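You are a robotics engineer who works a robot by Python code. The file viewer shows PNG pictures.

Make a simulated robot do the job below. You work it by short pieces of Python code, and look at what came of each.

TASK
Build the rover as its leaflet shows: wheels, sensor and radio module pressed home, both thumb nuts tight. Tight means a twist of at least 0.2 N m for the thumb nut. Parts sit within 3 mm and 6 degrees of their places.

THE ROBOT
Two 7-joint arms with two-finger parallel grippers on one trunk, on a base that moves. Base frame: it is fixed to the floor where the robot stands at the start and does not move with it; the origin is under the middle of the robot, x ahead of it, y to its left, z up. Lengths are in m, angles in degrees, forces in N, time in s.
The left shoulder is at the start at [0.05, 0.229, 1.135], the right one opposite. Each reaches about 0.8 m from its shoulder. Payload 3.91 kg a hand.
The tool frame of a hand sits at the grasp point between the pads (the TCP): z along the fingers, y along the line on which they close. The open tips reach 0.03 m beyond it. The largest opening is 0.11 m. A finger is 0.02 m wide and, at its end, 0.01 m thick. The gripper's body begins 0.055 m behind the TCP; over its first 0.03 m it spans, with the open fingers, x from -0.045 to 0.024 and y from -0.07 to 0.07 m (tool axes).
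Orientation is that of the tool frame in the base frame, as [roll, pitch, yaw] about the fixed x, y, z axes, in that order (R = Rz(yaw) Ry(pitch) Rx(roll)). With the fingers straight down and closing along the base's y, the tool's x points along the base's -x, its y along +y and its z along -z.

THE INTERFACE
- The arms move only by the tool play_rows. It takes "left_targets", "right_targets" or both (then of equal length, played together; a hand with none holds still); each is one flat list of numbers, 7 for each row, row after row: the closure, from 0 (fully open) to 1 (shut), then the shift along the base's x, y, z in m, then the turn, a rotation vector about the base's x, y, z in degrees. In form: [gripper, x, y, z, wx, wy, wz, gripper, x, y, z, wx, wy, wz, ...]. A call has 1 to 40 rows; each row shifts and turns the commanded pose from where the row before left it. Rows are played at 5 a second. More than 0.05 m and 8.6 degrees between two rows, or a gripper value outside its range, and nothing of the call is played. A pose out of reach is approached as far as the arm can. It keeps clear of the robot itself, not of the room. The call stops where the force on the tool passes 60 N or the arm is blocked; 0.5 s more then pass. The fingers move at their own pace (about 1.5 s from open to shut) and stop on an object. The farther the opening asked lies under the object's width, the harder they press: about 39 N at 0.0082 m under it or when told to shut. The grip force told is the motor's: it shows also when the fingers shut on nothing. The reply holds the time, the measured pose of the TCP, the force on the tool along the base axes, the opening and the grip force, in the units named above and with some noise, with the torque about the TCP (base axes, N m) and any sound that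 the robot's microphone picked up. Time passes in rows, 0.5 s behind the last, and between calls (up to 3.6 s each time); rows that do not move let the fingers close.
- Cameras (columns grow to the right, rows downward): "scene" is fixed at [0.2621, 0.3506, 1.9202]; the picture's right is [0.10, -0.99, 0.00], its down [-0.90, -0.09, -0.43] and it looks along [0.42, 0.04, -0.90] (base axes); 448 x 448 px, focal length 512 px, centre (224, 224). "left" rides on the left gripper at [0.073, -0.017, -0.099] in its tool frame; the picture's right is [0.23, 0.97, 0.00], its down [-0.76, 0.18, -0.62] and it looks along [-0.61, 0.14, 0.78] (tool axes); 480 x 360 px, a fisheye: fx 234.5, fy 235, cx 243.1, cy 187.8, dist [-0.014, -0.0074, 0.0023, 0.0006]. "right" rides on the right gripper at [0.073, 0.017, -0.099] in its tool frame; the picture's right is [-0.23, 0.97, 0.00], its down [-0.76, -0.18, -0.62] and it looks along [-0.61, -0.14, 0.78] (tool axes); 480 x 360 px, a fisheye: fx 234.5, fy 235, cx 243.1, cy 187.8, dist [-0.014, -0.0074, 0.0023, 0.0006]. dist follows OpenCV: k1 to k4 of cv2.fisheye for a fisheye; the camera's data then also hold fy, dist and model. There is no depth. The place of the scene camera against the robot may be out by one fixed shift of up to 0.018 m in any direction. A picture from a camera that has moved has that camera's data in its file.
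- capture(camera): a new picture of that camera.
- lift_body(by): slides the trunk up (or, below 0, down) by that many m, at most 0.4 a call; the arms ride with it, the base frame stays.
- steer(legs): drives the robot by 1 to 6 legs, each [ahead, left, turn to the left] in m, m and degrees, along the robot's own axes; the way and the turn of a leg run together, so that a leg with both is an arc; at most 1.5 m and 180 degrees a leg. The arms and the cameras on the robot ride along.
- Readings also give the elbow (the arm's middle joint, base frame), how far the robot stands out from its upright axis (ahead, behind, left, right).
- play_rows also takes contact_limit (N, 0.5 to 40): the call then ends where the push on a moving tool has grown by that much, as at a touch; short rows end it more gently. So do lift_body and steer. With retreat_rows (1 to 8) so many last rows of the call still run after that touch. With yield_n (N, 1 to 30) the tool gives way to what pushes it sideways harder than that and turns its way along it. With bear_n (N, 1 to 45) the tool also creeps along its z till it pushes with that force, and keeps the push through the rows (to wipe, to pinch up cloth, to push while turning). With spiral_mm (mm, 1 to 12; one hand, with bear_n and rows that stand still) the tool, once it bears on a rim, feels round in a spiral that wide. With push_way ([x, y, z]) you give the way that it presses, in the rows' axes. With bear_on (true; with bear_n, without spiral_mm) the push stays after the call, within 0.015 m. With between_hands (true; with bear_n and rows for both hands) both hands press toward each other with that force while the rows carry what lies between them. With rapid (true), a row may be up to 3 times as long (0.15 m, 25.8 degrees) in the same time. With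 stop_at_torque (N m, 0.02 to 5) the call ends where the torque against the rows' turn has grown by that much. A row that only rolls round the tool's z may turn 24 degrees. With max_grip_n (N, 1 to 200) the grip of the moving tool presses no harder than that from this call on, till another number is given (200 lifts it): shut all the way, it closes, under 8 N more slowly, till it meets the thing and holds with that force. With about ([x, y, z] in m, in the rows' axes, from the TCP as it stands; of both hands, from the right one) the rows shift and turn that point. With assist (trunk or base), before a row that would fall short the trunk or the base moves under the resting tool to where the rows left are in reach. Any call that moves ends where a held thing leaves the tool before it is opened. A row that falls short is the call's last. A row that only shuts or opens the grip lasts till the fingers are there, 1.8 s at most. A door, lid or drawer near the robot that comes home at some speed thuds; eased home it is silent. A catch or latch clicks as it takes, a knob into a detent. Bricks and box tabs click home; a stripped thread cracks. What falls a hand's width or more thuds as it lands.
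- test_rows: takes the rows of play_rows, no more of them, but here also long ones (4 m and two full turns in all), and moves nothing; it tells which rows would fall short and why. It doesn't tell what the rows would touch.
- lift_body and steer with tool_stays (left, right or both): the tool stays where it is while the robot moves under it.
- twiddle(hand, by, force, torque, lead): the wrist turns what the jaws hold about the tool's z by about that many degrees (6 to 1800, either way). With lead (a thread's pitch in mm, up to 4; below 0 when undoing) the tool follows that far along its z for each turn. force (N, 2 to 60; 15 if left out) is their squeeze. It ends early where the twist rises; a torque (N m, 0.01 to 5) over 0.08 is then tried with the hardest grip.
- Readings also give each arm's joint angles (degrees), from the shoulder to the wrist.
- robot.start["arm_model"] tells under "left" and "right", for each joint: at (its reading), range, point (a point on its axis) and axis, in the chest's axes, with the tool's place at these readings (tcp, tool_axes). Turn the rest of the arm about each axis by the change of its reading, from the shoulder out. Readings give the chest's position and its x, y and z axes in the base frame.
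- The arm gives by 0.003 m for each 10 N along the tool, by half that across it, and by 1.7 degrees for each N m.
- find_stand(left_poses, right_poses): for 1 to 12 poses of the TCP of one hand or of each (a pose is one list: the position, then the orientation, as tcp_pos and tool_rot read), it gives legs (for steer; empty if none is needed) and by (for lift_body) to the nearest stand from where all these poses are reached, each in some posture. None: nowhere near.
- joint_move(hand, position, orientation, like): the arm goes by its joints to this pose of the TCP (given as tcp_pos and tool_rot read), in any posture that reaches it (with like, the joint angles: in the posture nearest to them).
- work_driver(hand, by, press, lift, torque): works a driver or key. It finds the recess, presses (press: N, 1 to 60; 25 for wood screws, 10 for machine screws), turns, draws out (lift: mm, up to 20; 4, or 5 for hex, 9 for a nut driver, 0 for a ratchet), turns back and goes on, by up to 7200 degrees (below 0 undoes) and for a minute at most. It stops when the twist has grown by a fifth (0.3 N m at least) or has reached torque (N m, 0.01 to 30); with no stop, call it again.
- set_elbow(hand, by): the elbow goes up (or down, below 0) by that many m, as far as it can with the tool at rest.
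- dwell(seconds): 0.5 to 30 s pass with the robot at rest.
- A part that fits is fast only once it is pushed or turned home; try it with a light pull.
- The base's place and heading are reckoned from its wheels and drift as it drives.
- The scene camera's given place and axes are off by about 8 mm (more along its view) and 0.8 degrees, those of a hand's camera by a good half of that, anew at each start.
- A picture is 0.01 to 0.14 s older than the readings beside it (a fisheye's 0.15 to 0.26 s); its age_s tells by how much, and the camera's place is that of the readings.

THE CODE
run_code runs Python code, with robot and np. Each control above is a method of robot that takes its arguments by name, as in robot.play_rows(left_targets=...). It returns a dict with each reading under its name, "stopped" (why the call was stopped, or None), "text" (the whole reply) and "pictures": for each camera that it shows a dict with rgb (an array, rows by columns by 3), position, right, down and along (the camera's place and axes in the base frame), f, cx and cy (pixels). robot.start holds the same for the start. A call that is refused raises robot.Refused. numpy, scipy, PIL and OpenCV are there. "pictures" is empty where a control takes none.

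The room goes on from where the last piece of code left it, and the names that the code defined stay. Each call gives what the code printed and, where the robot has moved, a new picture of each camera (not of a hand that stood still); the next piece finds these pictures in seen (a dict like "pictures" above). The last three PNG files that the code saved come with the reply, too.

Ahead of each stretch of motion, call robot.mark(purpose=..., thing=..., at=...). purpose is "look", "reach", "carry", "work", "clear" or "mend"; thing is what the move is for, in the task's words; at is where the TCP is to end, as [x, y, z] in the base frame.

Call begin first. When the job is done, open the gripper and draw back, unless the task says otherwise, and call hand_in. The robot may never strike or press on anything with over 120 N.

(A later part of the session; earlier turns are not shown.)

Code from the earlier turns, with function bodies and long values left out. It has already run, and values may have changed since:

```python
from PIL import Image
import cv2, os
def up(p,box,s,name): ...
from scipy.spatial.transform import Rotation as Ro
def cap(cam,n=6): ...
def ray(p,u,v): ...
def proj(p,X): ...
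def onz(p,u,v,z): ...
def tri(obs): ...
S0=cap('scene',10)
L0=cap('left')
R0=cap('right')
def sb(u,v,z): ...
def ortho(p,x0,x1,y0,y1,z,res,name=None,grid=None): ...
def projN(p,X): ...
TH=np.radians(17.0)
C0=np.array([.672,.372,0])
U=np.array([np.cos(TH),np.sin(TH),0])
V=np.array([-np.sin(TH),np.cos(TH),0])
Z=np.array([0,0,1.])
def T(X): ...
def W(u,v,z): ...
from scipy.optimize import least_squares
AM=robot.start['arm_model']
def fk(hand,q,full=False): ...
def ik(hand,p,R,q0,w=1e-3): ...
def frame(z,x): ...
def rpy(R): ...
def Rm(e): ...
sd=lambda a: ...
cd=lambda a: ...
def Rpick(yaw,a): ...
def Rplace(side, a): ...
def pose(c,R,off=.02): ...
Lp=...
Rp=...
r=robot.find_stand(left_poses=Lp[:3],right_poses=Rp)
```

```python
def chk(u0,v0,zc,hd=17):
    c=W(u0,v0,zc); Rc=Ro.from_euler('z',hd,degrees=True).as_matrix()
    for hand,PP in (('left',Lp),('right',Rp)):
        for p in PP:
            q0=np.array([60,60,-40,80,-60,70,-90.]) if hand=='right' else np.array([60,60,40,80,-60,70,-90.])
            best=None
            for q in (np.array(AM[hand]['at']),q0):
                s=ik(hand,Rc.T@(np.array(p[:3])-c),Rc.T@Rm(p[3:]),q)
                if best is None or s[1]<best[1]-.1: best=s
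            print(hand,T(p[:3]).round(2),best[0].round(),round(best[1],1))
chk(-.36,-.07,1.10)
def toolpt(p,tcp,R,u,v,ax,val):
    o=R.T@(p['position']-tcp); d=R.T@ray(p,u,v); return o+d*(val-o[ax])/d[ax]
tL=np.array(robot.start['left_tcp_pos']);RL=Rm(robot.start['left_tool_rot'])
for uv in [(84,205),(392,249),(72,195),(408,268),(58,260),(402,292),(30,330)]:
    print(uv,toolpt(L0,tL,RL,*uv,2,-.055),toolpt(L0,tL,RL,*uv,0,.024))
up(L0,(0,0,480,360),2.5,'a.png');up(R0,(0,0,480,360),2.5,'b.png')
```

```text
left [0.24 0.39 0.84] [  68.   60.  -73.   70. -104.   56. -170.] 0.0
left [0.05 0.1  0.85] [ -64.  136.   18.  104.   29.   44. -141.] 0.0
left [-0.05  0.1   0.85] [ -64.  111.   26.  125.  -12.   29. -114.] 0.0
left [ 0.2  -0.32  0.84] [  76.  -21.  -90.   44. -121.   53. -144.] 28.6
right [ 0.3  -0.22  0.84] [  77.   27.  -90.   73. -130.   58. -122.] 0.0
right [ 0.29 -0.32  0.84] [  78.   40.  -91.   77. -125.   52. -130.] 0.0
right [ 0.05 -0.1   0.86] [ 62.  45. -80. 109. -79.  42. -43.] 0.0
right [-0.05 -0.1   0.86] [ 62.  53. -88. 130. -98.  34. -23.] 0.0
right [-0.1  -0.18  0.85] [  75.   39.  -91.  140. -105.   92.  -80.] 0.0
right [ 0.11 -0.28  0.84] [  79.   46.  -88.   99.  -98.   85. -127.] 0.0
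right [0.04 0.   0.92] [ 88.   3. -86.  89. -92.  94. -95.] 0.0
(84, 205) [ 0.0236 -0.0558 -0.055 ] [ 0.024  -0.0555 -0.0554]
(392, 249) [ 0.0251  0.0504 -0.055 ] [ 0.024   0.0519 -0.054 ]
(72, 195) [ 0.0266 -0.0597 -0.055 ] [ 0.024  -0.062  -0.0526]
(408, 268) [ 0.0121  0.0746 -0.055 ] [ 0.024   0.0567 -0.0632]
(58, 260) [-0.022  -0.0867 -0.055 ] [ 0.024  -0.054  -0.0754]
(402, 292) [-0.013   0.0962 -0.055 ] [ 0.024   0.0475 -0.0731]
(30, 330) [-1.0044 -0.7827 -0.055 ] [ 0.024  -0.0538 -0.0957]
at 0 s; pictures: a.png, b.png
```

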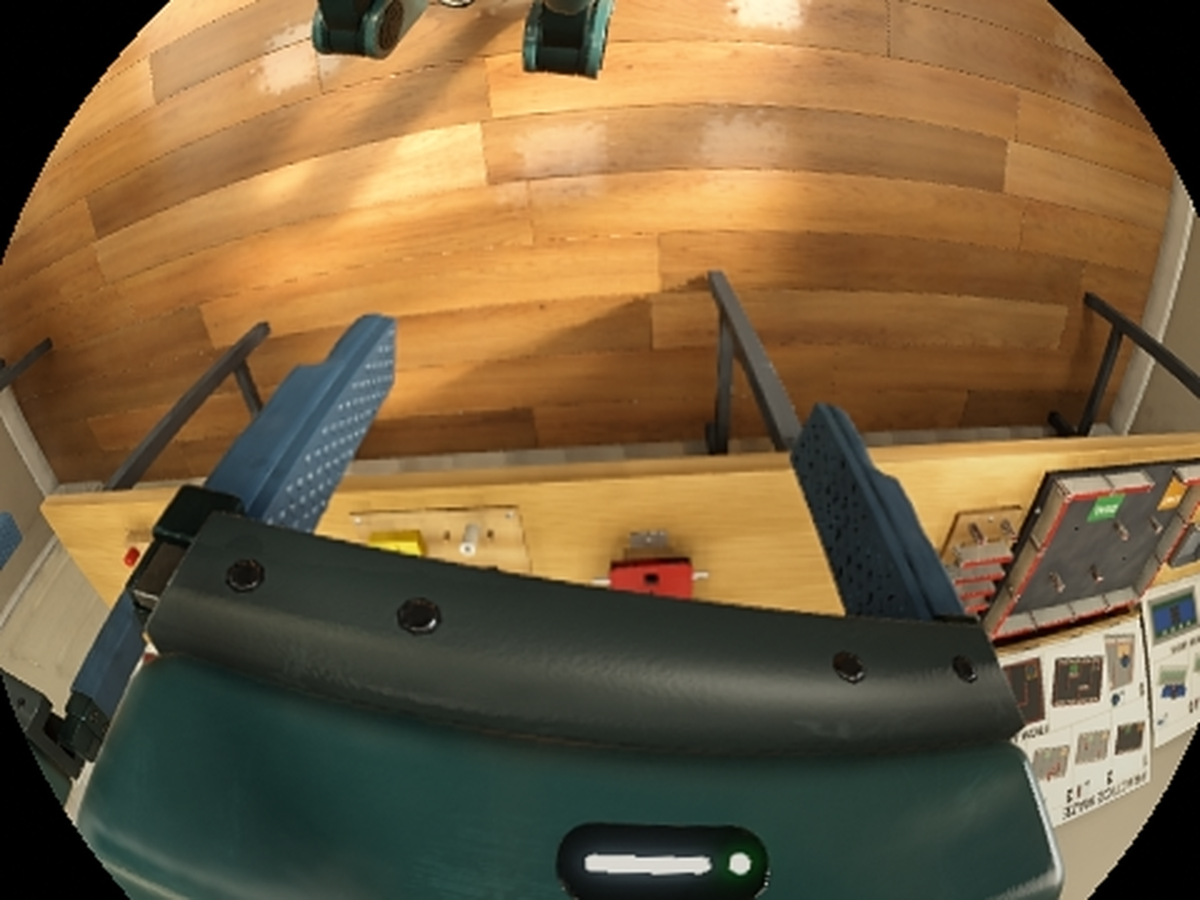

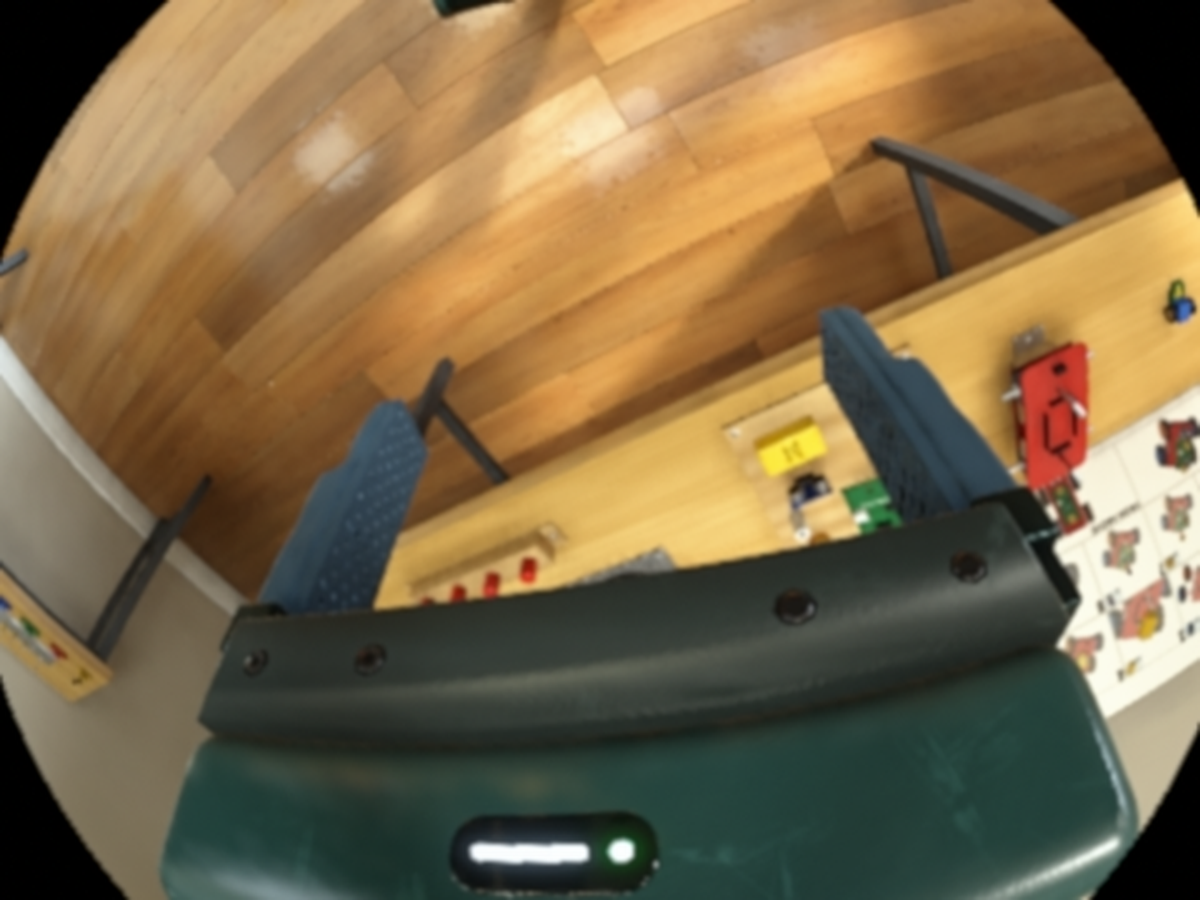

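```python
def margin(hand,p,R):
    lo,hi=np.array(AM[hand]['range']).T; mid=(lo+hi)/2; hf=(hi-lo)/2
    def f(q):
        a,B=fk(hand,q); return np.r_[(a-p)*1000,np.degrees(Ro.from_matrix(B@R.T).as_rotvec())*3,.5*np.exp(-(hf-abs(q-mid))/12)]
    s=least_squares(f,np.array([70,30,-80,80,-100,60,-110.]),max_nfev=80)
    return s.x,(hf-abs(s.x-mid)).min(),np.linalg.norm(s.fun[:6])
for u0,v0,hd,zc in [(-.36,-.15,17,1.135),(-.36,-.2,17,1.135),(-.36,-.12,8,1.135),(-.36,-.15,10,1.135),(-.38,-.15,5,1.135)]:
    c=W(u0,v0,zc); Rc=Ro.from_euler('z',hd,degrees=True).as_matrix(); print(u0,v0,hd)
    for hand,p in [('left',Lp[0]),('left',Lp[2]),('left',Lp[3]),('right',Rp[0]),('right',Rp[3]),('right',Rp[4]),('right',Rp[6])]:
        q,m,e=margin(hand,Rc.T@(np.array(p[:3])-c),Rc.T@Rm(p[3:])); print('  ',hand,T(p[:3]).round(2),q.round(),round(m),round(e,1))
```

```text
-0.36 -0.15 17
   left [0.24 0.39 0.84] [  68.   58.  -77.   50.  -90.   50. -191.] -19 0.4
   left [-0.05  0.1   0.85] [ -55.  116.    3.  113.    8.   43. -141.] 11 0.0
   left [ 0.2  -0.32  0.84] [  74.  -13.  -92.   50. -120.   56. -144.] 10 0.0
   right [ 0.3  -0.22  0.84] [  81.   12. -105.   63. -127.   52. -111.] 35 0.0
   right [-0.05 -0.1   0.86] [  48.   35.  -80.  121. -116.   41.  -13.] 23 0.0
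   right [-0.1  -0.18  0.85] [  87.   18. -108.  128. -104.   77.  -68.] 16 0.0
   right [0.04 0.   0.92] [ 89. -12. -93.  71. -90.  87. -97.] 11 0.0
-0.36 -0.2 17
   left [0.24 0.39 0.84] [  66.   53.  -67.   34.  -90.   54. -205.] -33 4.4
   left [-0.05  0.1   0.85] [  12.   88.  -46.  107.  -31.   57. -111.] 37 0.0
   left [ 0.2  -0.32  0.84] [  76.   -3.  -96.   63. -119.   55. -140.] 20 0.0
   right [ 0.3  -0.22  0.84] [  79.    4. -102.   55. -127.   55. -111.] 27 0.0
   right [-0.05 -0.1   0.86] [  52.   26.  -84.  116. -122.   42.   -5.] 28 0.0
   right [-0.1  -0.18  0.85] [  87.    8. -107.  120. -101.   76.  -66.] 24 0.0
   right [0.04 0.   0.92] [  87.  -23.  -91.   56.  -93.   89. -101.] 0 0.0
-0.36 -0.12 8
   left [0.24 0.39 0.84] [  63.   75.  -80.   67.  -90.   45. -180.] -8 0.1
   left [-0.05  0.1   0.85] [  35.   95.  -80.  121.  -23.   39. -116.] 23 0.0
   left [ 0.2  -0.32  0.84] [  75.   -5.  -93.   56. -122.   57. -135.] 18 0.0
   right [ 0.3  -0.22  0.84] [  77.    2.  -98.   51. -125.   50. -124.] 25 0.0
   right [-0.05 -0.1   0.86] [  53.   31.  -83.  116. -104.   42.  -25.] 28 0.0
   right [-0.1  -0.18  0.85] [  87.   16. -108.  125. -103.   77.  -78.] 19 0.0
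   right [0.04 0.   0.92] [  87.  -18.  -92.   68.  -92.   88. -103.] 5 0.0
-0.36 -0.15 10
   left [0.24 0.39 0.84] [ -83.  113.   48.   58.  -60.   35. -194.] -22 0.9
   left [-0.05  0.1   0.85] [  37.   95.  -80.  117.  -24.   45. -117.] 27 0.0
   left [ 0.2  -0.32  0.84] [  76.   -2.  -94.   61. -122.   57. -135.] 21 0.0
   right [ 0.3  -0.22  0.84] [  77.    1.  -98.   50. -127.   52. -121.] 24 0.0
   right [-0.05 -0.1   0.86] [  54.   28.  -85.  116. -110.   40.  -18.] 28 0.0
   right [-0.1  -0.18  0.85] [  87.   12. -107.  123. -103.   77.  -74.] 21 0.0
   right [0.04 0.   0.92] [  87.  -21.  -91.   62.  -93.   89. -103.] 2 0.0
-0.38 -0.15 5
   left [0.24 0.39 0.84] [  48.   73.  -57.   55.  -90.   50. -191.] -19 0.4
   left [-0.05  0.1   0.85] [  44.   99.  -89.  116.  -18.   45. -122.] 28 0.0
   left [ 0.2  -0.32  0.84] [  78.    4.  -97.   63. -119.   55. -134.] 27 0.0
   right [ 0.3  -0.22  0.84] [  74.  -17.  -91.   22. -122.   46. -141.] 6 0.0
   right [-0.05 -0.1   0.86] [  58.   22.  -87.  108. -100.   41.  -27.] 36 0.0
   right [-0.1  -0.18  0.85] [  91.    7. -109.  116.  -98.   72.  -82.] 28 0.0
   right [0.04 0.   0.92] [  86.  -30.  -90.   49.  -94.   89. -113.] -7 0.0
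at 0 s; pictures: none, as the robot has not moved
```

```python
Ra=Rpick(0,25)
for u0,v0,hd,zc in [(-.38,.0,17,1.135),(-.40,.05,17,1.135),(-.42,.1,17,1.135)]:
    c=W(u0,v0,zc); Rc=Ro.from_euler('z',hd,degrees=True).as_matrix(); print(u0,v0,hd)
    for hand,p in [('left',pose(W(.246,.395,.82),Ra,o)) for o in (.02,.12,.22)]:
        q,m,e=margin(hand,Rc.T@(np.array(p[:3])-c),Rc.T@Rm(p[3:])); print('  ',hand,T(p[:3]).round(2),q.round(),round(m),round(e,1))
for u0,v0,hd,zc in [(-.37,-.2,17,1.135),(-.37,-.17,17,1.135)]:
    c=W(u0,v0,zc); Rc=Ro.from_euler('z',hd,degrees=True).as_matrix(); print(u0,v0,hd)
    for hand,p in [('left',pose(W(u,v,z),Rpick(y,0))) for u,v,z,y in [(-.083,-.267,.82,-90),(0,0,.87,0),(-.1,-.18,.83,0),(.11,-.277,.82,0),(-.045,0,.9,0),(-.068,0,.88,0),(-.03,-.27,.83,0)]]:
        q,m,e=margin(hand,Rc.T@(np.array(p[:3])-c),Rc.T@Rm(p[3:])); print('  ',hand,T(p[:3]).round(2),q.round(),round(m),round(e,1))
```

```text
-0.38 0.0 17
   left [0.24 0.39 0.84] [  87.   50. -110.   67.  -92.   45. -158.] 14 0.0
   left [0.2  0.39 0.93] [  99.   61. -109.   85.  -96.   57. -153.] 19 0.0
   left [0.15 0.39 1.02] [ 110.   68. -105.   96.  -94.   70. -152.] 20 0.0
-0.4 0.05 17
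   left [0.24 0.39 0.84] [  87.   43. -109.   65.  -95.   46. -152.] 20 0.0
   left [0.2  0.39 0.93] [  97.   54. -106.   84.  -99.   58. -146.] 26 0.0
   left [0.15 0.39 1.02] [ 107.   61. -103.   95.  -96.   71. -145.] 27 0.0
-0.42 0.1 17
   left [0.24 0.39 0.84] [  85.   36. -107.   61.  -97.   48. -148.] 24 0.0
   left [0.2  0.39 0.93] [  94.   47. -103.   81. -101.   60. -141.] 31 0.0
   left [0.15 0.39 1.02] [ 106.   53. -102.   92.  -97.   71. -139.] 33 0.0
-0.37 -0.2 17
   left [-0.08 -0.27  0.84] [  93.   -2. -112.  107.  -94.   68. -161.] 11 0.0
   left [0.   0.   0.89] [  94.   54. -106.  123.  -95.   78. -110.] 21 0.0
   left [-0.1  -0.18  0.85] [  87.   17. -108.  125. -103.   76.  -70.] 19 0.0
   left [ 0.11 -0.28  0.84] [  80.   -3.  -95.   64.  -97.   81. -111.] 20 0.0
   left [-0.04 -0.    0.92] [ 101.   58. -108.  134.  -92.   80. -105.] 10 0.0
   left [-0.07  0.    0.9 ] [  96.   59. -107.  138.  -97.   80. -101.] 6 0.0
   left [-0.03 -0.27  0.85] [  83.    3. -101.   99.  -98.   80.  -83.] 26 0.0
-0.37 -0.17 17
   left [-0.08 -0.27  0.84] [  89.   -5. -108.  102.  -95.   72. -162.] 10 0.0
   left [0.   0.   0.89] [  95.   48. -106.  122.  -94.   77. -106.] 22 0.0
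   left [-0.1  -0.18  0.85] [  86.   11. -106.  120. -102.   77.  -69.] 24 0.0
   left [ 0.11 -0.28  0.84] [  78.   -9.  -93.   57. -100.   83. -113.] 14 0.0
   left [-0.04 -0.    0.92] [ 101.   51. -108.  133.  -91.   79.  -99.] 11 0.0
   left [-0.07  0.    0.9 ] [  96.   52. -108.  137.  -96.   79.  -95.] 7 0.0
   left [-0.03 -0.27  0.85] [  81.   -2.  -98.   93. -100.   83.  -83.] 21 0.0
at 0 s; pictures: none, as the robot has not moved
```

```python
ST=robot.start
def leg(frm,to):
    th=np.radians(to[2]-frm[2]); h=np.radians(frm[2])
    d=np.array([[np.cos(h),np.sin(h)],[-np.sin(h),np.cos(h)]])@(np.array(to[:2])-frm[:2])
    if abs(th)>1e-4:
        M=np.array([[np.sin(th),-(1-np.cos(th))],[1-np.cos(th),np.sin(th)]])/th; d=np.linalg.solve(M,d)
    return [float(d[0]),float(d[1]),float(np.degrees(th))]
g=W(-.40,.02,0); lg=leg(ST['robot x, y, heading'],[g[0],g[1],17]); print(g,lg)
robot.mark(purpose='reach',thing='orange wheel',at=[float(x) for x in W(.238,.395,.84)])
ST=robot.steer(legs=[lg]); print(ST['text'])
```

```text
[0.2836 0.2742 0.    ] [0.32131171266610314, 0.2292488738868078, 16.9]
time: 2.9
left_tcp_pos: [0.4827, 0.5576, 1.1376]
left_tool_rot: [-180.0, -0.1, -163.0]
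left_wrist_force: [-0.3, 0.9, 0.9]
left_torque: [-0.02, 0.01, 0.0]
left_opening: 0.1102
left_grasp_force: 0.1
left_joint angles: [-9.2, 128.1, 43.9, 129.7, -42.2, 86.4, -123.6]
left_elbow: [0.2429, 0.7375, 1.3305]
right_tcp_pos: [0.6915, 0.3604, 1.1327]
right_tool_rot: [180.0, 0.0, -163.0]
right_wrist_force: [-0.8, -0.1, -0.4]
right_torque: [-0.06, 0.01, 0.03]
right_opening: 0.1099
right_grasp_force: 0.0
right_joint angles: [103.6, 16.4, -72.5, 90.7, -75.7, 110.6, -101.0]
right_elbow: [0.7017, 0.0798, 1.2128]
trunk travel left (down, up): [-0.355, 0.148]
robot x, y, heading: [0.2877, 0.2648, 17.1]
stands out: [0.46, 0.295, 0.535, 0.363]
chest position: [0.2867, 0.2645, 1.1329]
chest axes: [[0.9564, 0.2922, -0.0003], [-0.2922, 0.9564, -0.0001], [0.0002, 0.0002, 1.0]]
at 3 s; pictures: scene, right, left
```

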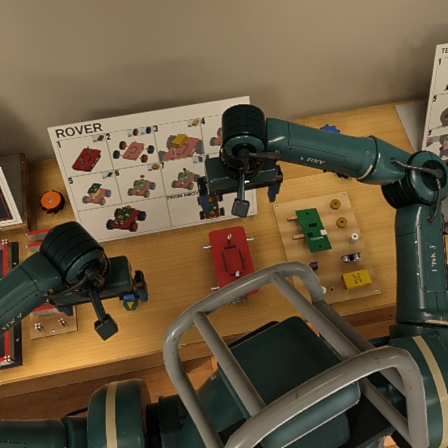

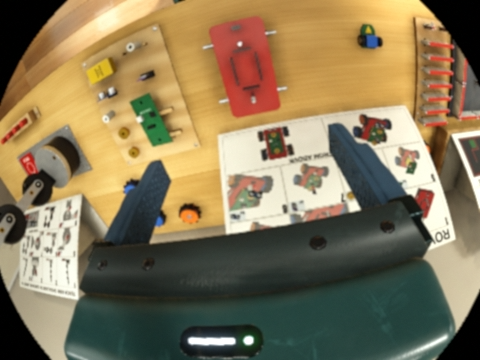

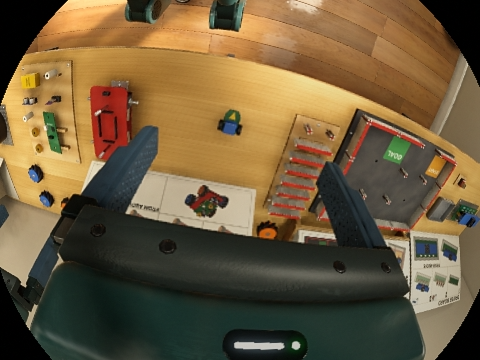

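```python
r=robot.capture(camera='left'); print(r.keys()); print(r['text'])
PIC={}
def snap(hand,name,n=8):
    rs=[robot.capture(camera=hand) for i in range(n)]; ps=[r['pictures'][hand] for r in rs]
    p=dict(ps[-1]); p['rgb']=np.mean([q['rgb'].astype(float) for q in ps],0).round().astype(np.uint8)
    for k in ('position','right','down','along'): p[k]=np.mean([q[k] for q in ps],0)
    if hand!='scene' and hand+'_tcp_pos' in rs[0]:
        p['tcp']=np.mean([r[hand+'_tcp_pos'] for r in rs],0); p['R']=Ro.from_euler('xyz',[r[hand+'_tool_rot'] for r in rs],degrees=True).mean().as_matrix()
        p['open']=np.mean([r[hand+'_opening'] for r in rs])
    p['hand']=hand; p['sdpos']=np.std([q['position'] for q in ps],0); PIC[name]=p; return p
L1=snap('left','L1');R1=snap('right','R1');S1=snap('scene','S1')
print(L1['sdpos'],L1['position'])
up(L1,(0,20,480,320),3,'a.png');up(R1,(0,0,480,300),3,'b.png');up(S1,(0,80,448,360),3.2,'c.png')
```

```text
dict_keys(['stopped', 'text', 'taken', 'pictures'])
taken
[0. 0. 0.] [0.4178 0.5178 1.2356]
at 3 s; pictures: a.png, b.png, c.png
```

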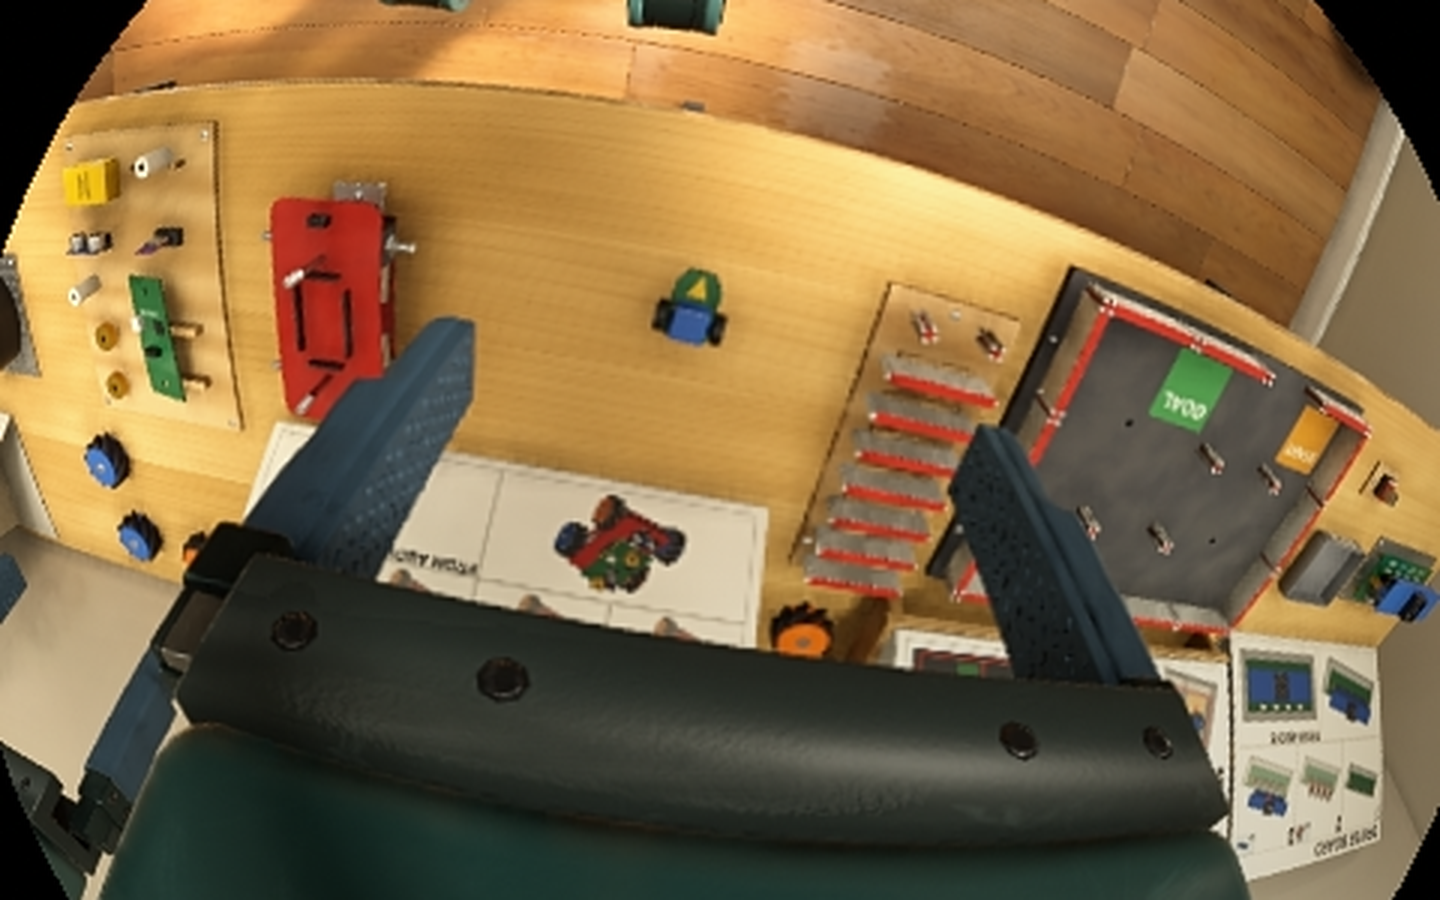

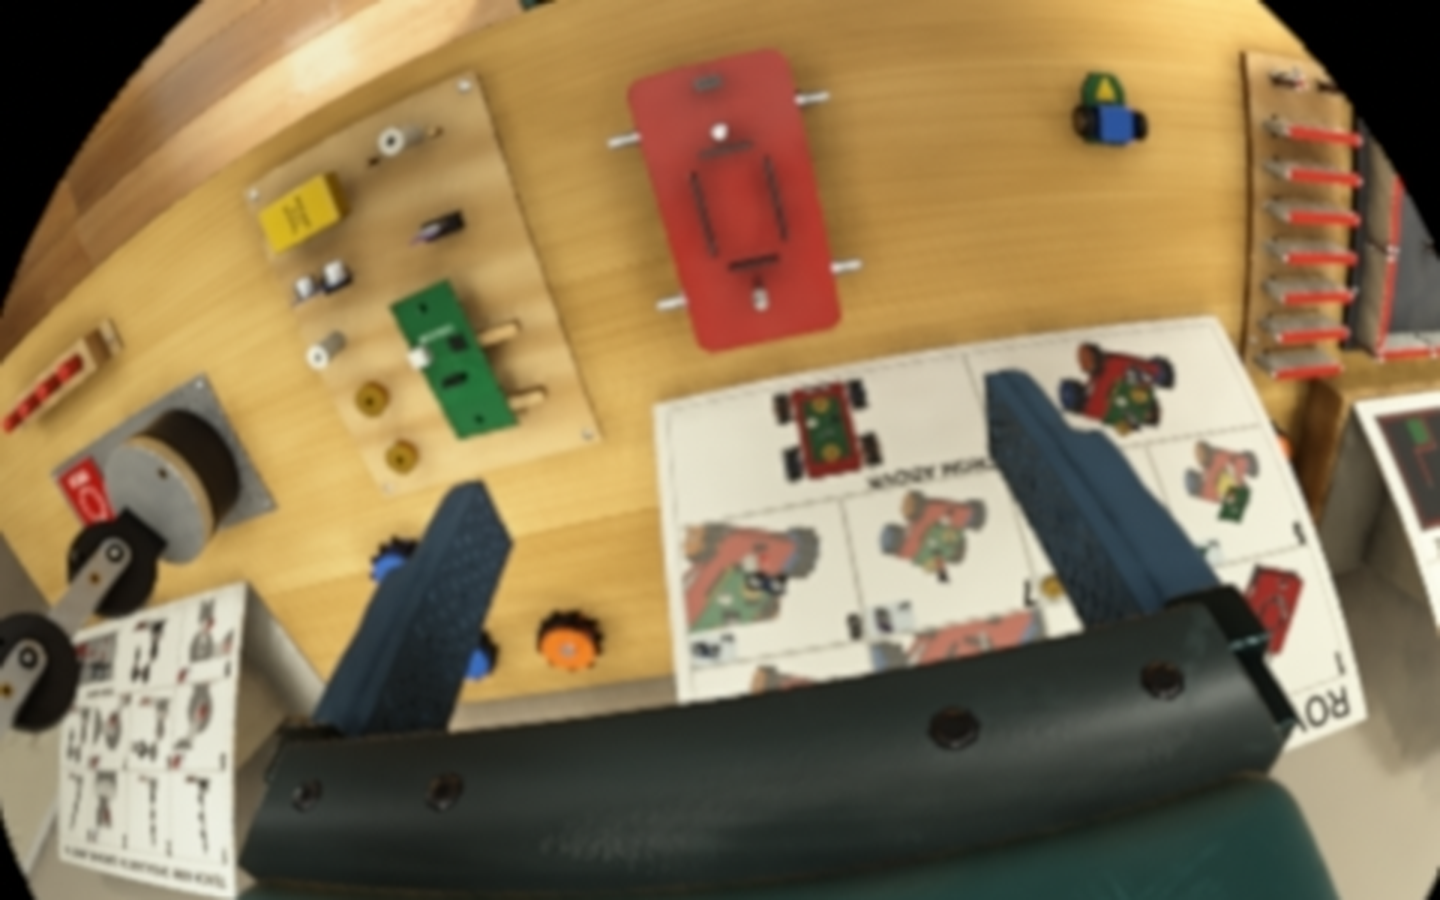

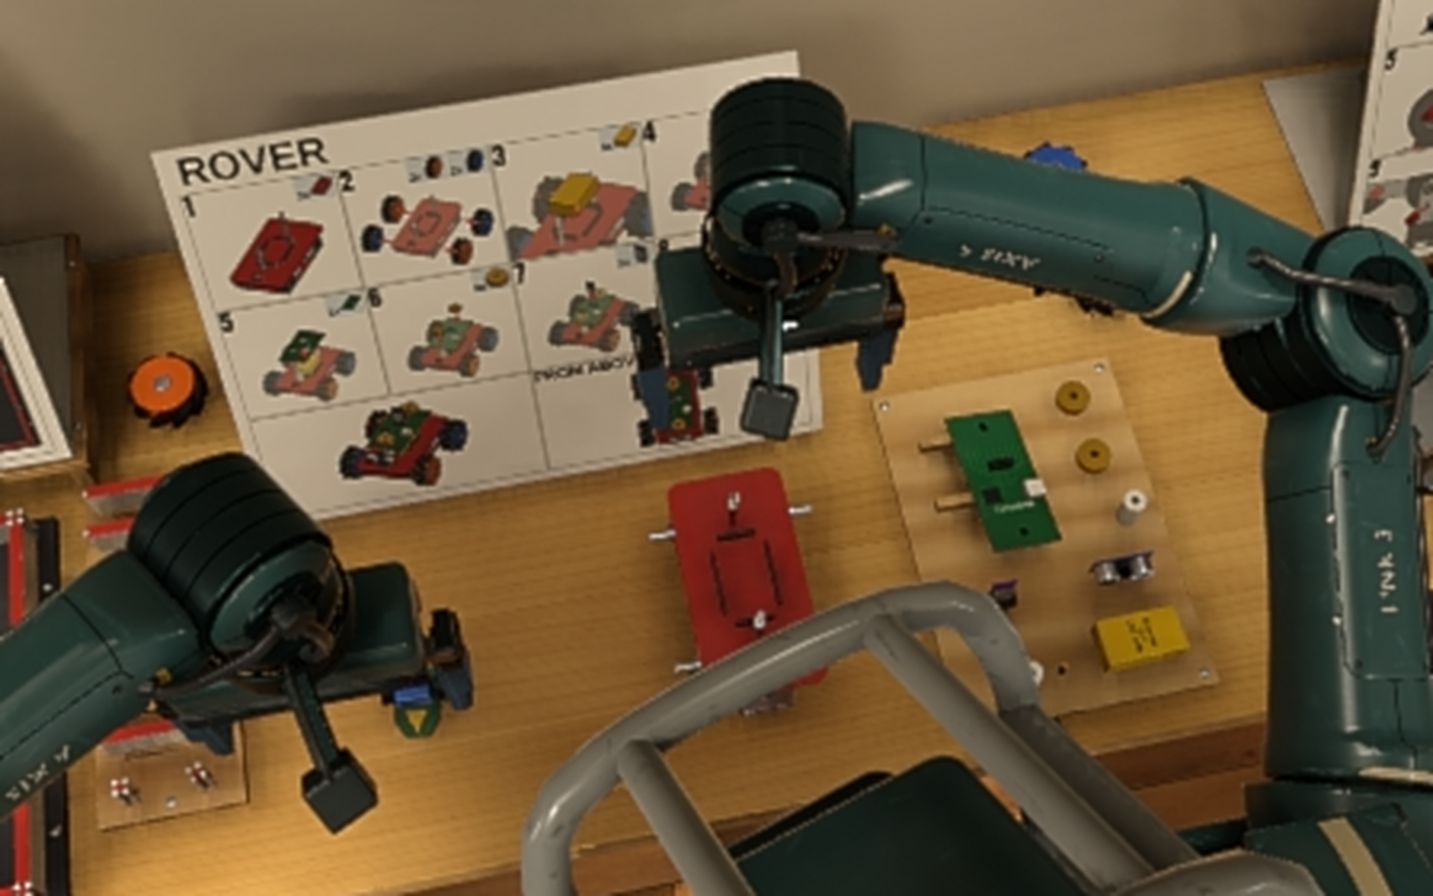

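```python
from scipy.interpolate import PchipInterpolator, CubicSpline
from scipy.spatial.transform import Slerp
LOG=[]
def camR(p): 
    M=np.c_[p['right'],p['down'],p['along']]; u,s,vt=np.linalg.svd(M); return u@vt
for h,p0,p1 in (('left',L0,L1),('right',R0,R1)):
    for p,s in ((p0,robot.start),(p1,ST)):
        R=Rm(s[h+'_tool_rot']); print(h,R.T@(p['position']-np.array(s[h+'_tcp_pos'])),rpy(R.T@camR(p)))
GR={'left':0.,'right':0.}
def cur(h): return np.array(ST[h+'_tcp_pos']),Rm(ST[h+'_tool_rot'])
def gr(opening): return float(np.clip(1-opening/.11,0,1))
def path(h,wps,g=None,v=.035,w=7.,start=None,n=None,ease=True):
    p0,R0_=start or cur(h); ps=[p0]+[np.array(a[0]) for a in wps]; Rs=[R0_]+[a[1] for a in wps]
    c=[0]
    for i in range(1,len(ps)):
        c.append(c[-1]+max(np.linalg.norm(ps[i]-ps[i-1])/v,np.degrees(Ro.from_matrix(Rs[i]@Rs[i-1].T).magnitude())/w,.05))
    c=np.array(c); fp=PchipInterpolator(c,np.array([T(p) for p in ps])); fr=Slerp(c,Ro.from_matrix(Rs))
    N=n or int(np.ceil(c[-1]))+(2 if ease and c[-1]>1 else 0)
    while True:
        wt=np.ones(N)
        if ease and N>=5: wt[0]=wt[-1]=.35; wt[1]=wt[-2]=.75
        elif ease and N>=3: wt[0]=wt[-1]=.6
        s=np.clip(np.r_[0,np.cumsum(wt)]/wt.sum()*c[-1],0,c[-1])
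        Pp=np.array([W(*a) for a in fp(s)]); RR=fr(s)
        dp=np.diff(Pp,axis=0); dr=np.degrees((RR[1:]*RR[:-1].inv()).as_rotvec())
        if np.linalg.norm(dp,axis=1).max()<.049 and np.linalg.norm(dr,axis=1).max()<8.5: break
        N+=1
    gg=GR[h] if g is None else g
    return np.c_[np.full(N,gg),dp,dr]
def fl(a): return [float(x) for x in np.ravel(a)]
def show(r,hands=('left','right')):
    print('t',r.get('time'),'stopped:',r['stopped'])
    known=('time','left_','right_','trunk','robot x','stands','chest')
    for l in r['text'].splitlines():
        if not l.startswith(known): print('  >',l)
    for h in hands:
        F=np.array(r[h+'_wrist_force']);Q=np.array(r[h+'_torque'])
        print(' ',h,'uvz',T(r[h+'_tcp_pos']),'rot',r[h+'_tool_rot'],'F',np.round([F@U,F@V,F[2]],1),'Q',np.round([Q@U,Q@V,Q[2]],2),'open',r[h+'_opening'],'grip',r[h+'_grasp_force'],'\n    q',r[h+'_joint angles'],'elb',T(r[h+'_elbow']).round(2))
def play(left=None,right=None,**kw):
    global ST
    a={}
    if left is not None: a['left_targets']=fl(left)
    if right is not None: a['right_targets']=fl(right)
    ST=robot.play_rows(**a,**kw); LOG.append(ST)
    if left is not None: GR['left']=float(np.array(left).reshape(-1,7)[-1,0])
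    if right is not None: GR['right']=float(np.array(right).reshape(-1,7)[-1,0])
    show(ST,[h for h,x in (('left',left),('right',right)) if x is not None]); return ST
def test(left=None,right=None):
    a={}
    if left is not None: a['left_targets']=fl(left)
    if right is not None: a['right_targets']=fl(right)
    print(robot.test_rows(**a)['text'])
def mark(p,t,at): robot.mark(purpose=p,thing=t,at=fl(np.round(at,4)))
Ra=Rpick(0,27); wc=W(.246,.393,.82)
rows=path('left',[(W(.05,.32,1.07),Ra),(wc-Ra[:,2]*.21,Ra),(wc-Ra[:,2]*.02,Ra)],g=gr(.076))
print(len(rows)); test(left=rows)
```

```text
left [ 0.074  -0.0184 -0.0977] [-38.5385   0.0203  76.8494]
left [ 0.0739 -0.0191 -0.0979] [-38.5983  -0.0572  76.9448]
right [ 0.0722  0.0178 -0.0989] [-38.5653   0.0989 103.0955]
right [ 0.0736  0.0164 -0.0982] [-38.6022   0.0455 103.1413]
18
left hand would fall short: row 17, 18 (row 17: joint 1, 2 at its end (1 is at the shoulder); short by 0.02 m and 0.0 degrees; another posture of the arm reaches the last pose; with assist the robot looks for a place from which the rows are in reach)
at 3 s; pictures: scene
```

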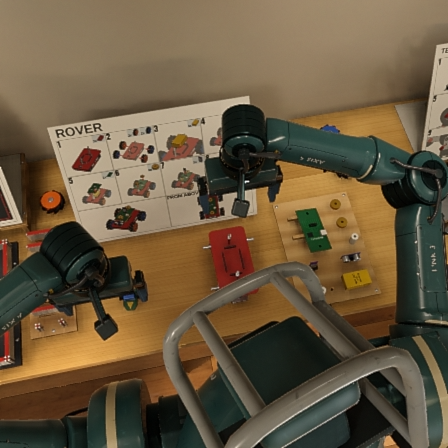

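```python
def chest(): return np.array(ST['chest position']),np.array(ST['chest axes']).T
def ikw(h,p,R,q0=None):
    c,Rc=chest()
    if q0 is None: return margin(h,Rc.T@(p-c),Rc.T@R)
    return ik(h,Rc.T@(p-c),Rc.T@R,np.array(q0,float))
def jsim(h,q1):
    c,Rc=chest(); q0=np.array(ST[h+'_joint angles'])
    for s in np.linspace(0,1,7):
        p,R,pts=fk(h,q0+(q1-q0)*s,True); print(T(c+Rc@p).round(2),'wrist',T(c+Rc@pts[5]).round(2),'elb',T(c+Rc@pts[3]).round(2))
pA=W(.06,.32,1.07)
print(ikw('left',pA,Ra))
q,e=ikw('left',pA,Ra,[90,70,-85,110,-95,70,-135]);print(q,e); jsim('left',q)
```

```text
(array([ 119.9812,   70.3613, -103.5884,  117.6311,  -94.1742,   79.9982, -132.4635]), np.float64(26.368872549430947), np.float64(7.817246737993907e-05))
[  99.4865   70.5698  -79.8826  117.6295  -98.1178   86.988  -133.2213] 0.00118890012481321
[-0.13  0.23  1.14] wrist [-0.13  0.23  1.33] elb [-0.3   0.47  1.33]
[-0.1   0.3   1.14] wrist [-0.13  0.31  1.33] elb [-0.36  0.51  1.29]
[-0.08  0.35  1.13] wrist [-0.13  0.38  1.31] elb [-0.38  0.53  1.23]
[-0.06  0.38  1.1 ] wrist [-0.12  0.41  1.28] elb [-0.37  0.55  1.18]
[-0.02  0.37  1.08] wrist [-0.09  0.41  1.25] elb [-0.33  0.55  1.14]
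[0.02 0.35 1.07] wrist [-0.05  0.37  1.24] elb [-0.28  0.54  1.13]
[0.06 0.32 1.07] wrist [-0.03  0.32  1.24] elb [-0.23  0.52  1.16]
at 3 s; pictures: none, as the robot has not moved
```

```python
mark('reach','orange wheel',wc-Ra[:,2]*.02)
ST=robot.joint_move(hand='left',position=fl(pA),orientation=fl(rpy(Ra)),like=fl(q)); LOG.append(ST); show(ST)
L2=snap('left','L2'); L2['st']=ST
up(L2,(0,0,480,360),3,'a.png')
```

```text
t 6.8 stopped: None
  left uvz [0.0611 0.3203 1.0703] rot [179.9, 26.8, -163.1] F [0.5 0.4 0.1] Q [ 0.03 -0.03  0.01] open 0.1102 grip 0.1 
    q [96.1, 70.0, -76.2, 117.5, -98.9, 88.2, -133.3] elb [-0.23  0.52  1.15]
  right uvz [ 0.0155 -0.0169  1.1329] rot [180.0, 0.0, -163.0] F [-0.6 -0.2 -0.7] Q [0.01 0.02 0.03] open 0.1099 grip 0.1 
    q [103.9, 16.5, -72.7, 90.7, -75.5, 110.5, -101.1] elb [-0.06 -0.29  1.21]
at 7 s; pictures: scene, left, a.png
```

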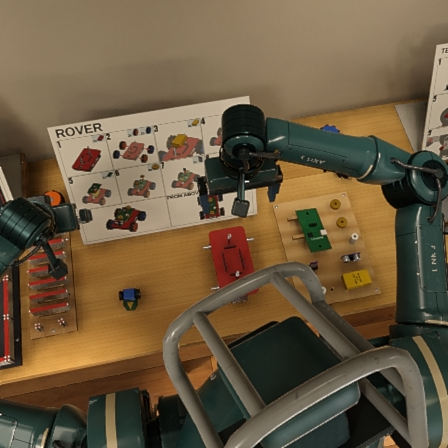

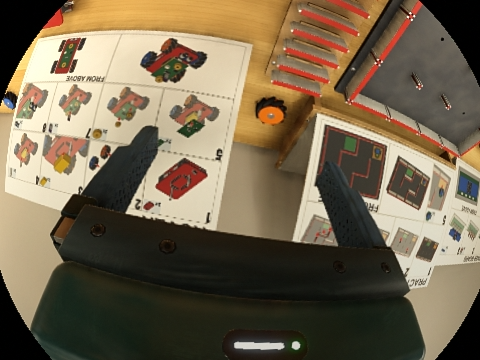

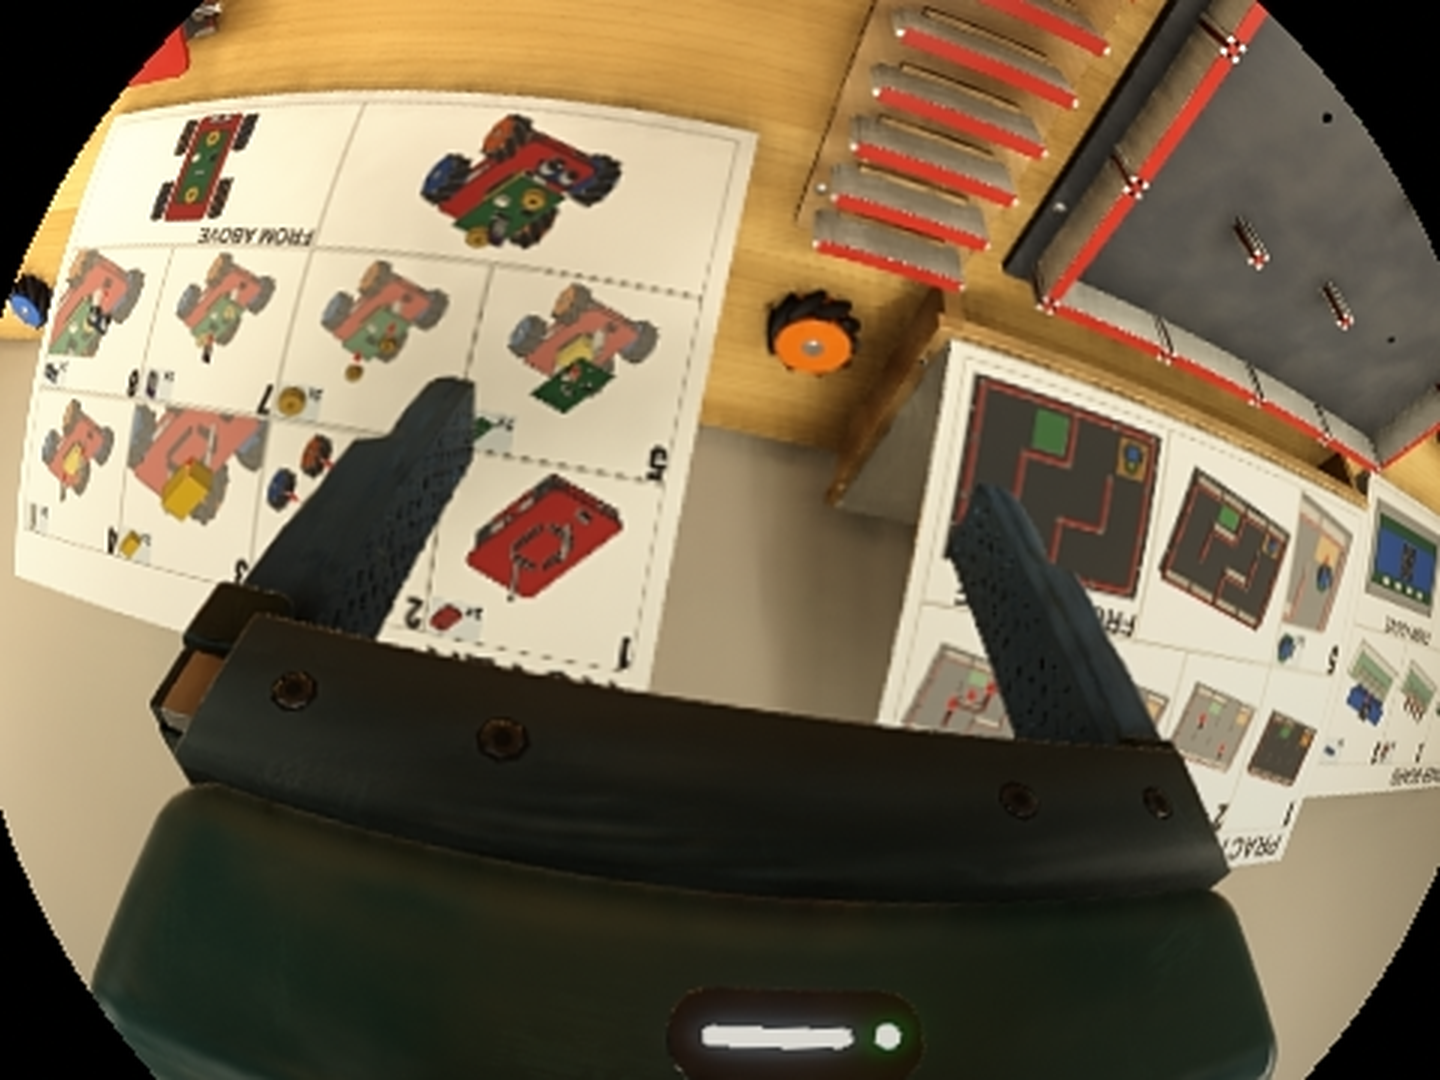

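```python
def triT(obs):
    X,e=tri(obs); return T(X),e
a=lambda u,v:(L1,u/3,20+v/3); b=lambda u,v:(L2,u/3,v/3); c=lambda u,v:(R1,u/3,v/3)
print('lfBL',triT([a(768,508),b(757,134),c(1216,318)]))
print('lfBR',triT([a(277,423),b(116,117),c(654,406)]))
print('maze lf',triT([a(896,630),b(952,341),c(1354,404)]))
print('shelf',triT([b(944,316),c(1338,390)]))
print('lastwall R',triT([a(806,578),b(816,244),c(1268,376)]))
print('lastwall L',triT([a(899,594),b(963,287),c(1341,370)]))
for z in (.825,.83,.835): print('wheel',T(onz(*b(813,348),z)))
def view(p,c,half,px,name=None,upv=Z):
    # virtual pinhole view of point c, half = half width in m at c
    d=c-p['position']; d/=np.linalg.norm(d); r=np.cross(d,upv); r/=np.linalg.norm(r); dn=np.cross(d,r)
    g=((np.arange(px)+.5)/px*2-1)*half; X=c+g[None,:,None]*r+g[:,None,None]*dn
    uv=projN(p,X.reshape(-1,3)).reshape(px,px,2).astype(np.float32)-.5
    im=cv2.remap(p['rgb'],uv[...,0],uv[...,1],cv2.INTER_LANCZOS4)
    q=dict(rgb=im,position=p['position'],right=r,down=dn,along=d,f=px/2/half*np.linalg.norm(c-p['position']),cx=px/2,cy=px/2)
    if name: Image.fromarray(im).save(name)
    return q
def plane(p,o,ex,ey,w,h,res,name=None):
    X=o+((np.arange(int(w/res))+.5)*res)[None,:,None]*ex+((np.arange(int(h/res))+.5)*res)[:,None,None]*ey
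    uv=projN(p,X.reshape(-1,3)).reshape(*X.shape[:2],2).astype(np.float32)-.5
    im=cv2.remap(p['rgb'],uv[...,0],uv[...,1],cv2.INTER_LANCZOS4)
    if name: Image.fromarray(im).save(name)
    return im
LD=-(U*sd(30)+Z*cd(30))
plane(L2,W(.128,.335,.805)-LD*.3,-V,LD,.44,.31,.0003,'a.png');
```

```text
lfBL (array([0.1294, 0.3204, 0.8083]), [array([-0.3,  0.3]), array([ 0.5, -0.7]), array([0. , 0.2])])
lfBR (array([ 0.1342, -0.0961,  0.8038]), [array([ 0.4, -0.6]), array([-0.5, -0.6]), array([0.5, 1.5])])
maze lf (array([0.1856, 0.4426, 0.8634]), [array([-0.2, -0.1]), array([ 0.2, -0.6]), array([0.2, 0.5])])
shelf (array([0.183 , 0.4381, 0.8464]), [array([-0. , -1.5]), array([0.4, 0.9])])
lastwall R (array([0.1707, 0.3624, 0.8337]), [array([-0.2, -0.3]), array([ 0.2, -1. ]), array([0.5, 0.9])])
lastwall L (array([0.1667, 0.4422, 0.8404]), [array([ 0.1, -0. ]), array([-0.1, -0.3]), array([0.1, 0.3])])
wheel [0.259  0.3871 0.825 ]
wheel [0.2539 0.3856 0.83  ]
wheel [0.2487 0.3842 0.835 ]
at 7 s; pictures: a.png
```

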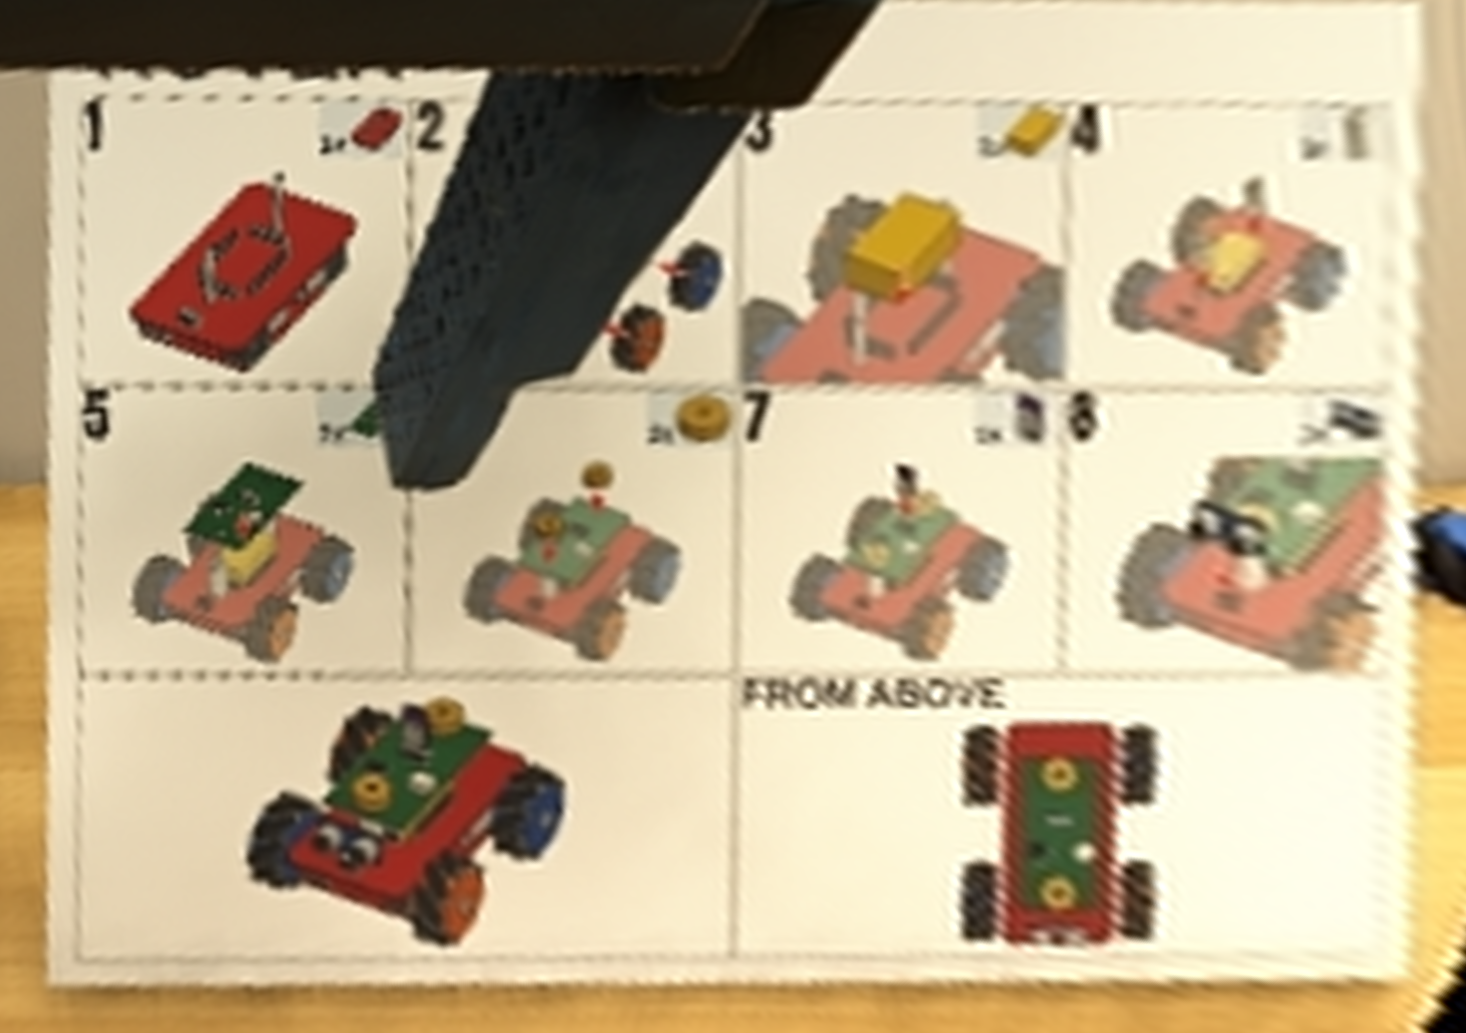

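```python
wc=W(.252,.382,.818)
test(left=path('left',[(wc-Ra[:,2]*.17,Ra),(wc-Ra[:,2]*.02,Ra)],g=gr(.076)))
play(left=path('left',[(wc-Ra[:,2]*.17,Ra)],g=gr(.076),v=.03))
L3=snap('left','L3'); L3['st']=ST
up(L3,(0,0,480,360),3,'a.png')
```

```text
every row is in reach
t 8.9 stopped: None
  > left joints allow a turn about the tool's z of: [20.0, -320.0]
  left uvz [0.1749 0.3809 0.9686] rot [180.0, 27.3, -163.0] F [-0.   0.6  0.1] Q [-0.01 -0.01  0.02] open 0.076 grip 0.0 
    q [85.3, 61.6, -83.2, 89.5, -105.4, 68.7, -150.1] elb [-0.19  0.5   1.13]
at 9 s; pictures: scene, left, a.png
```

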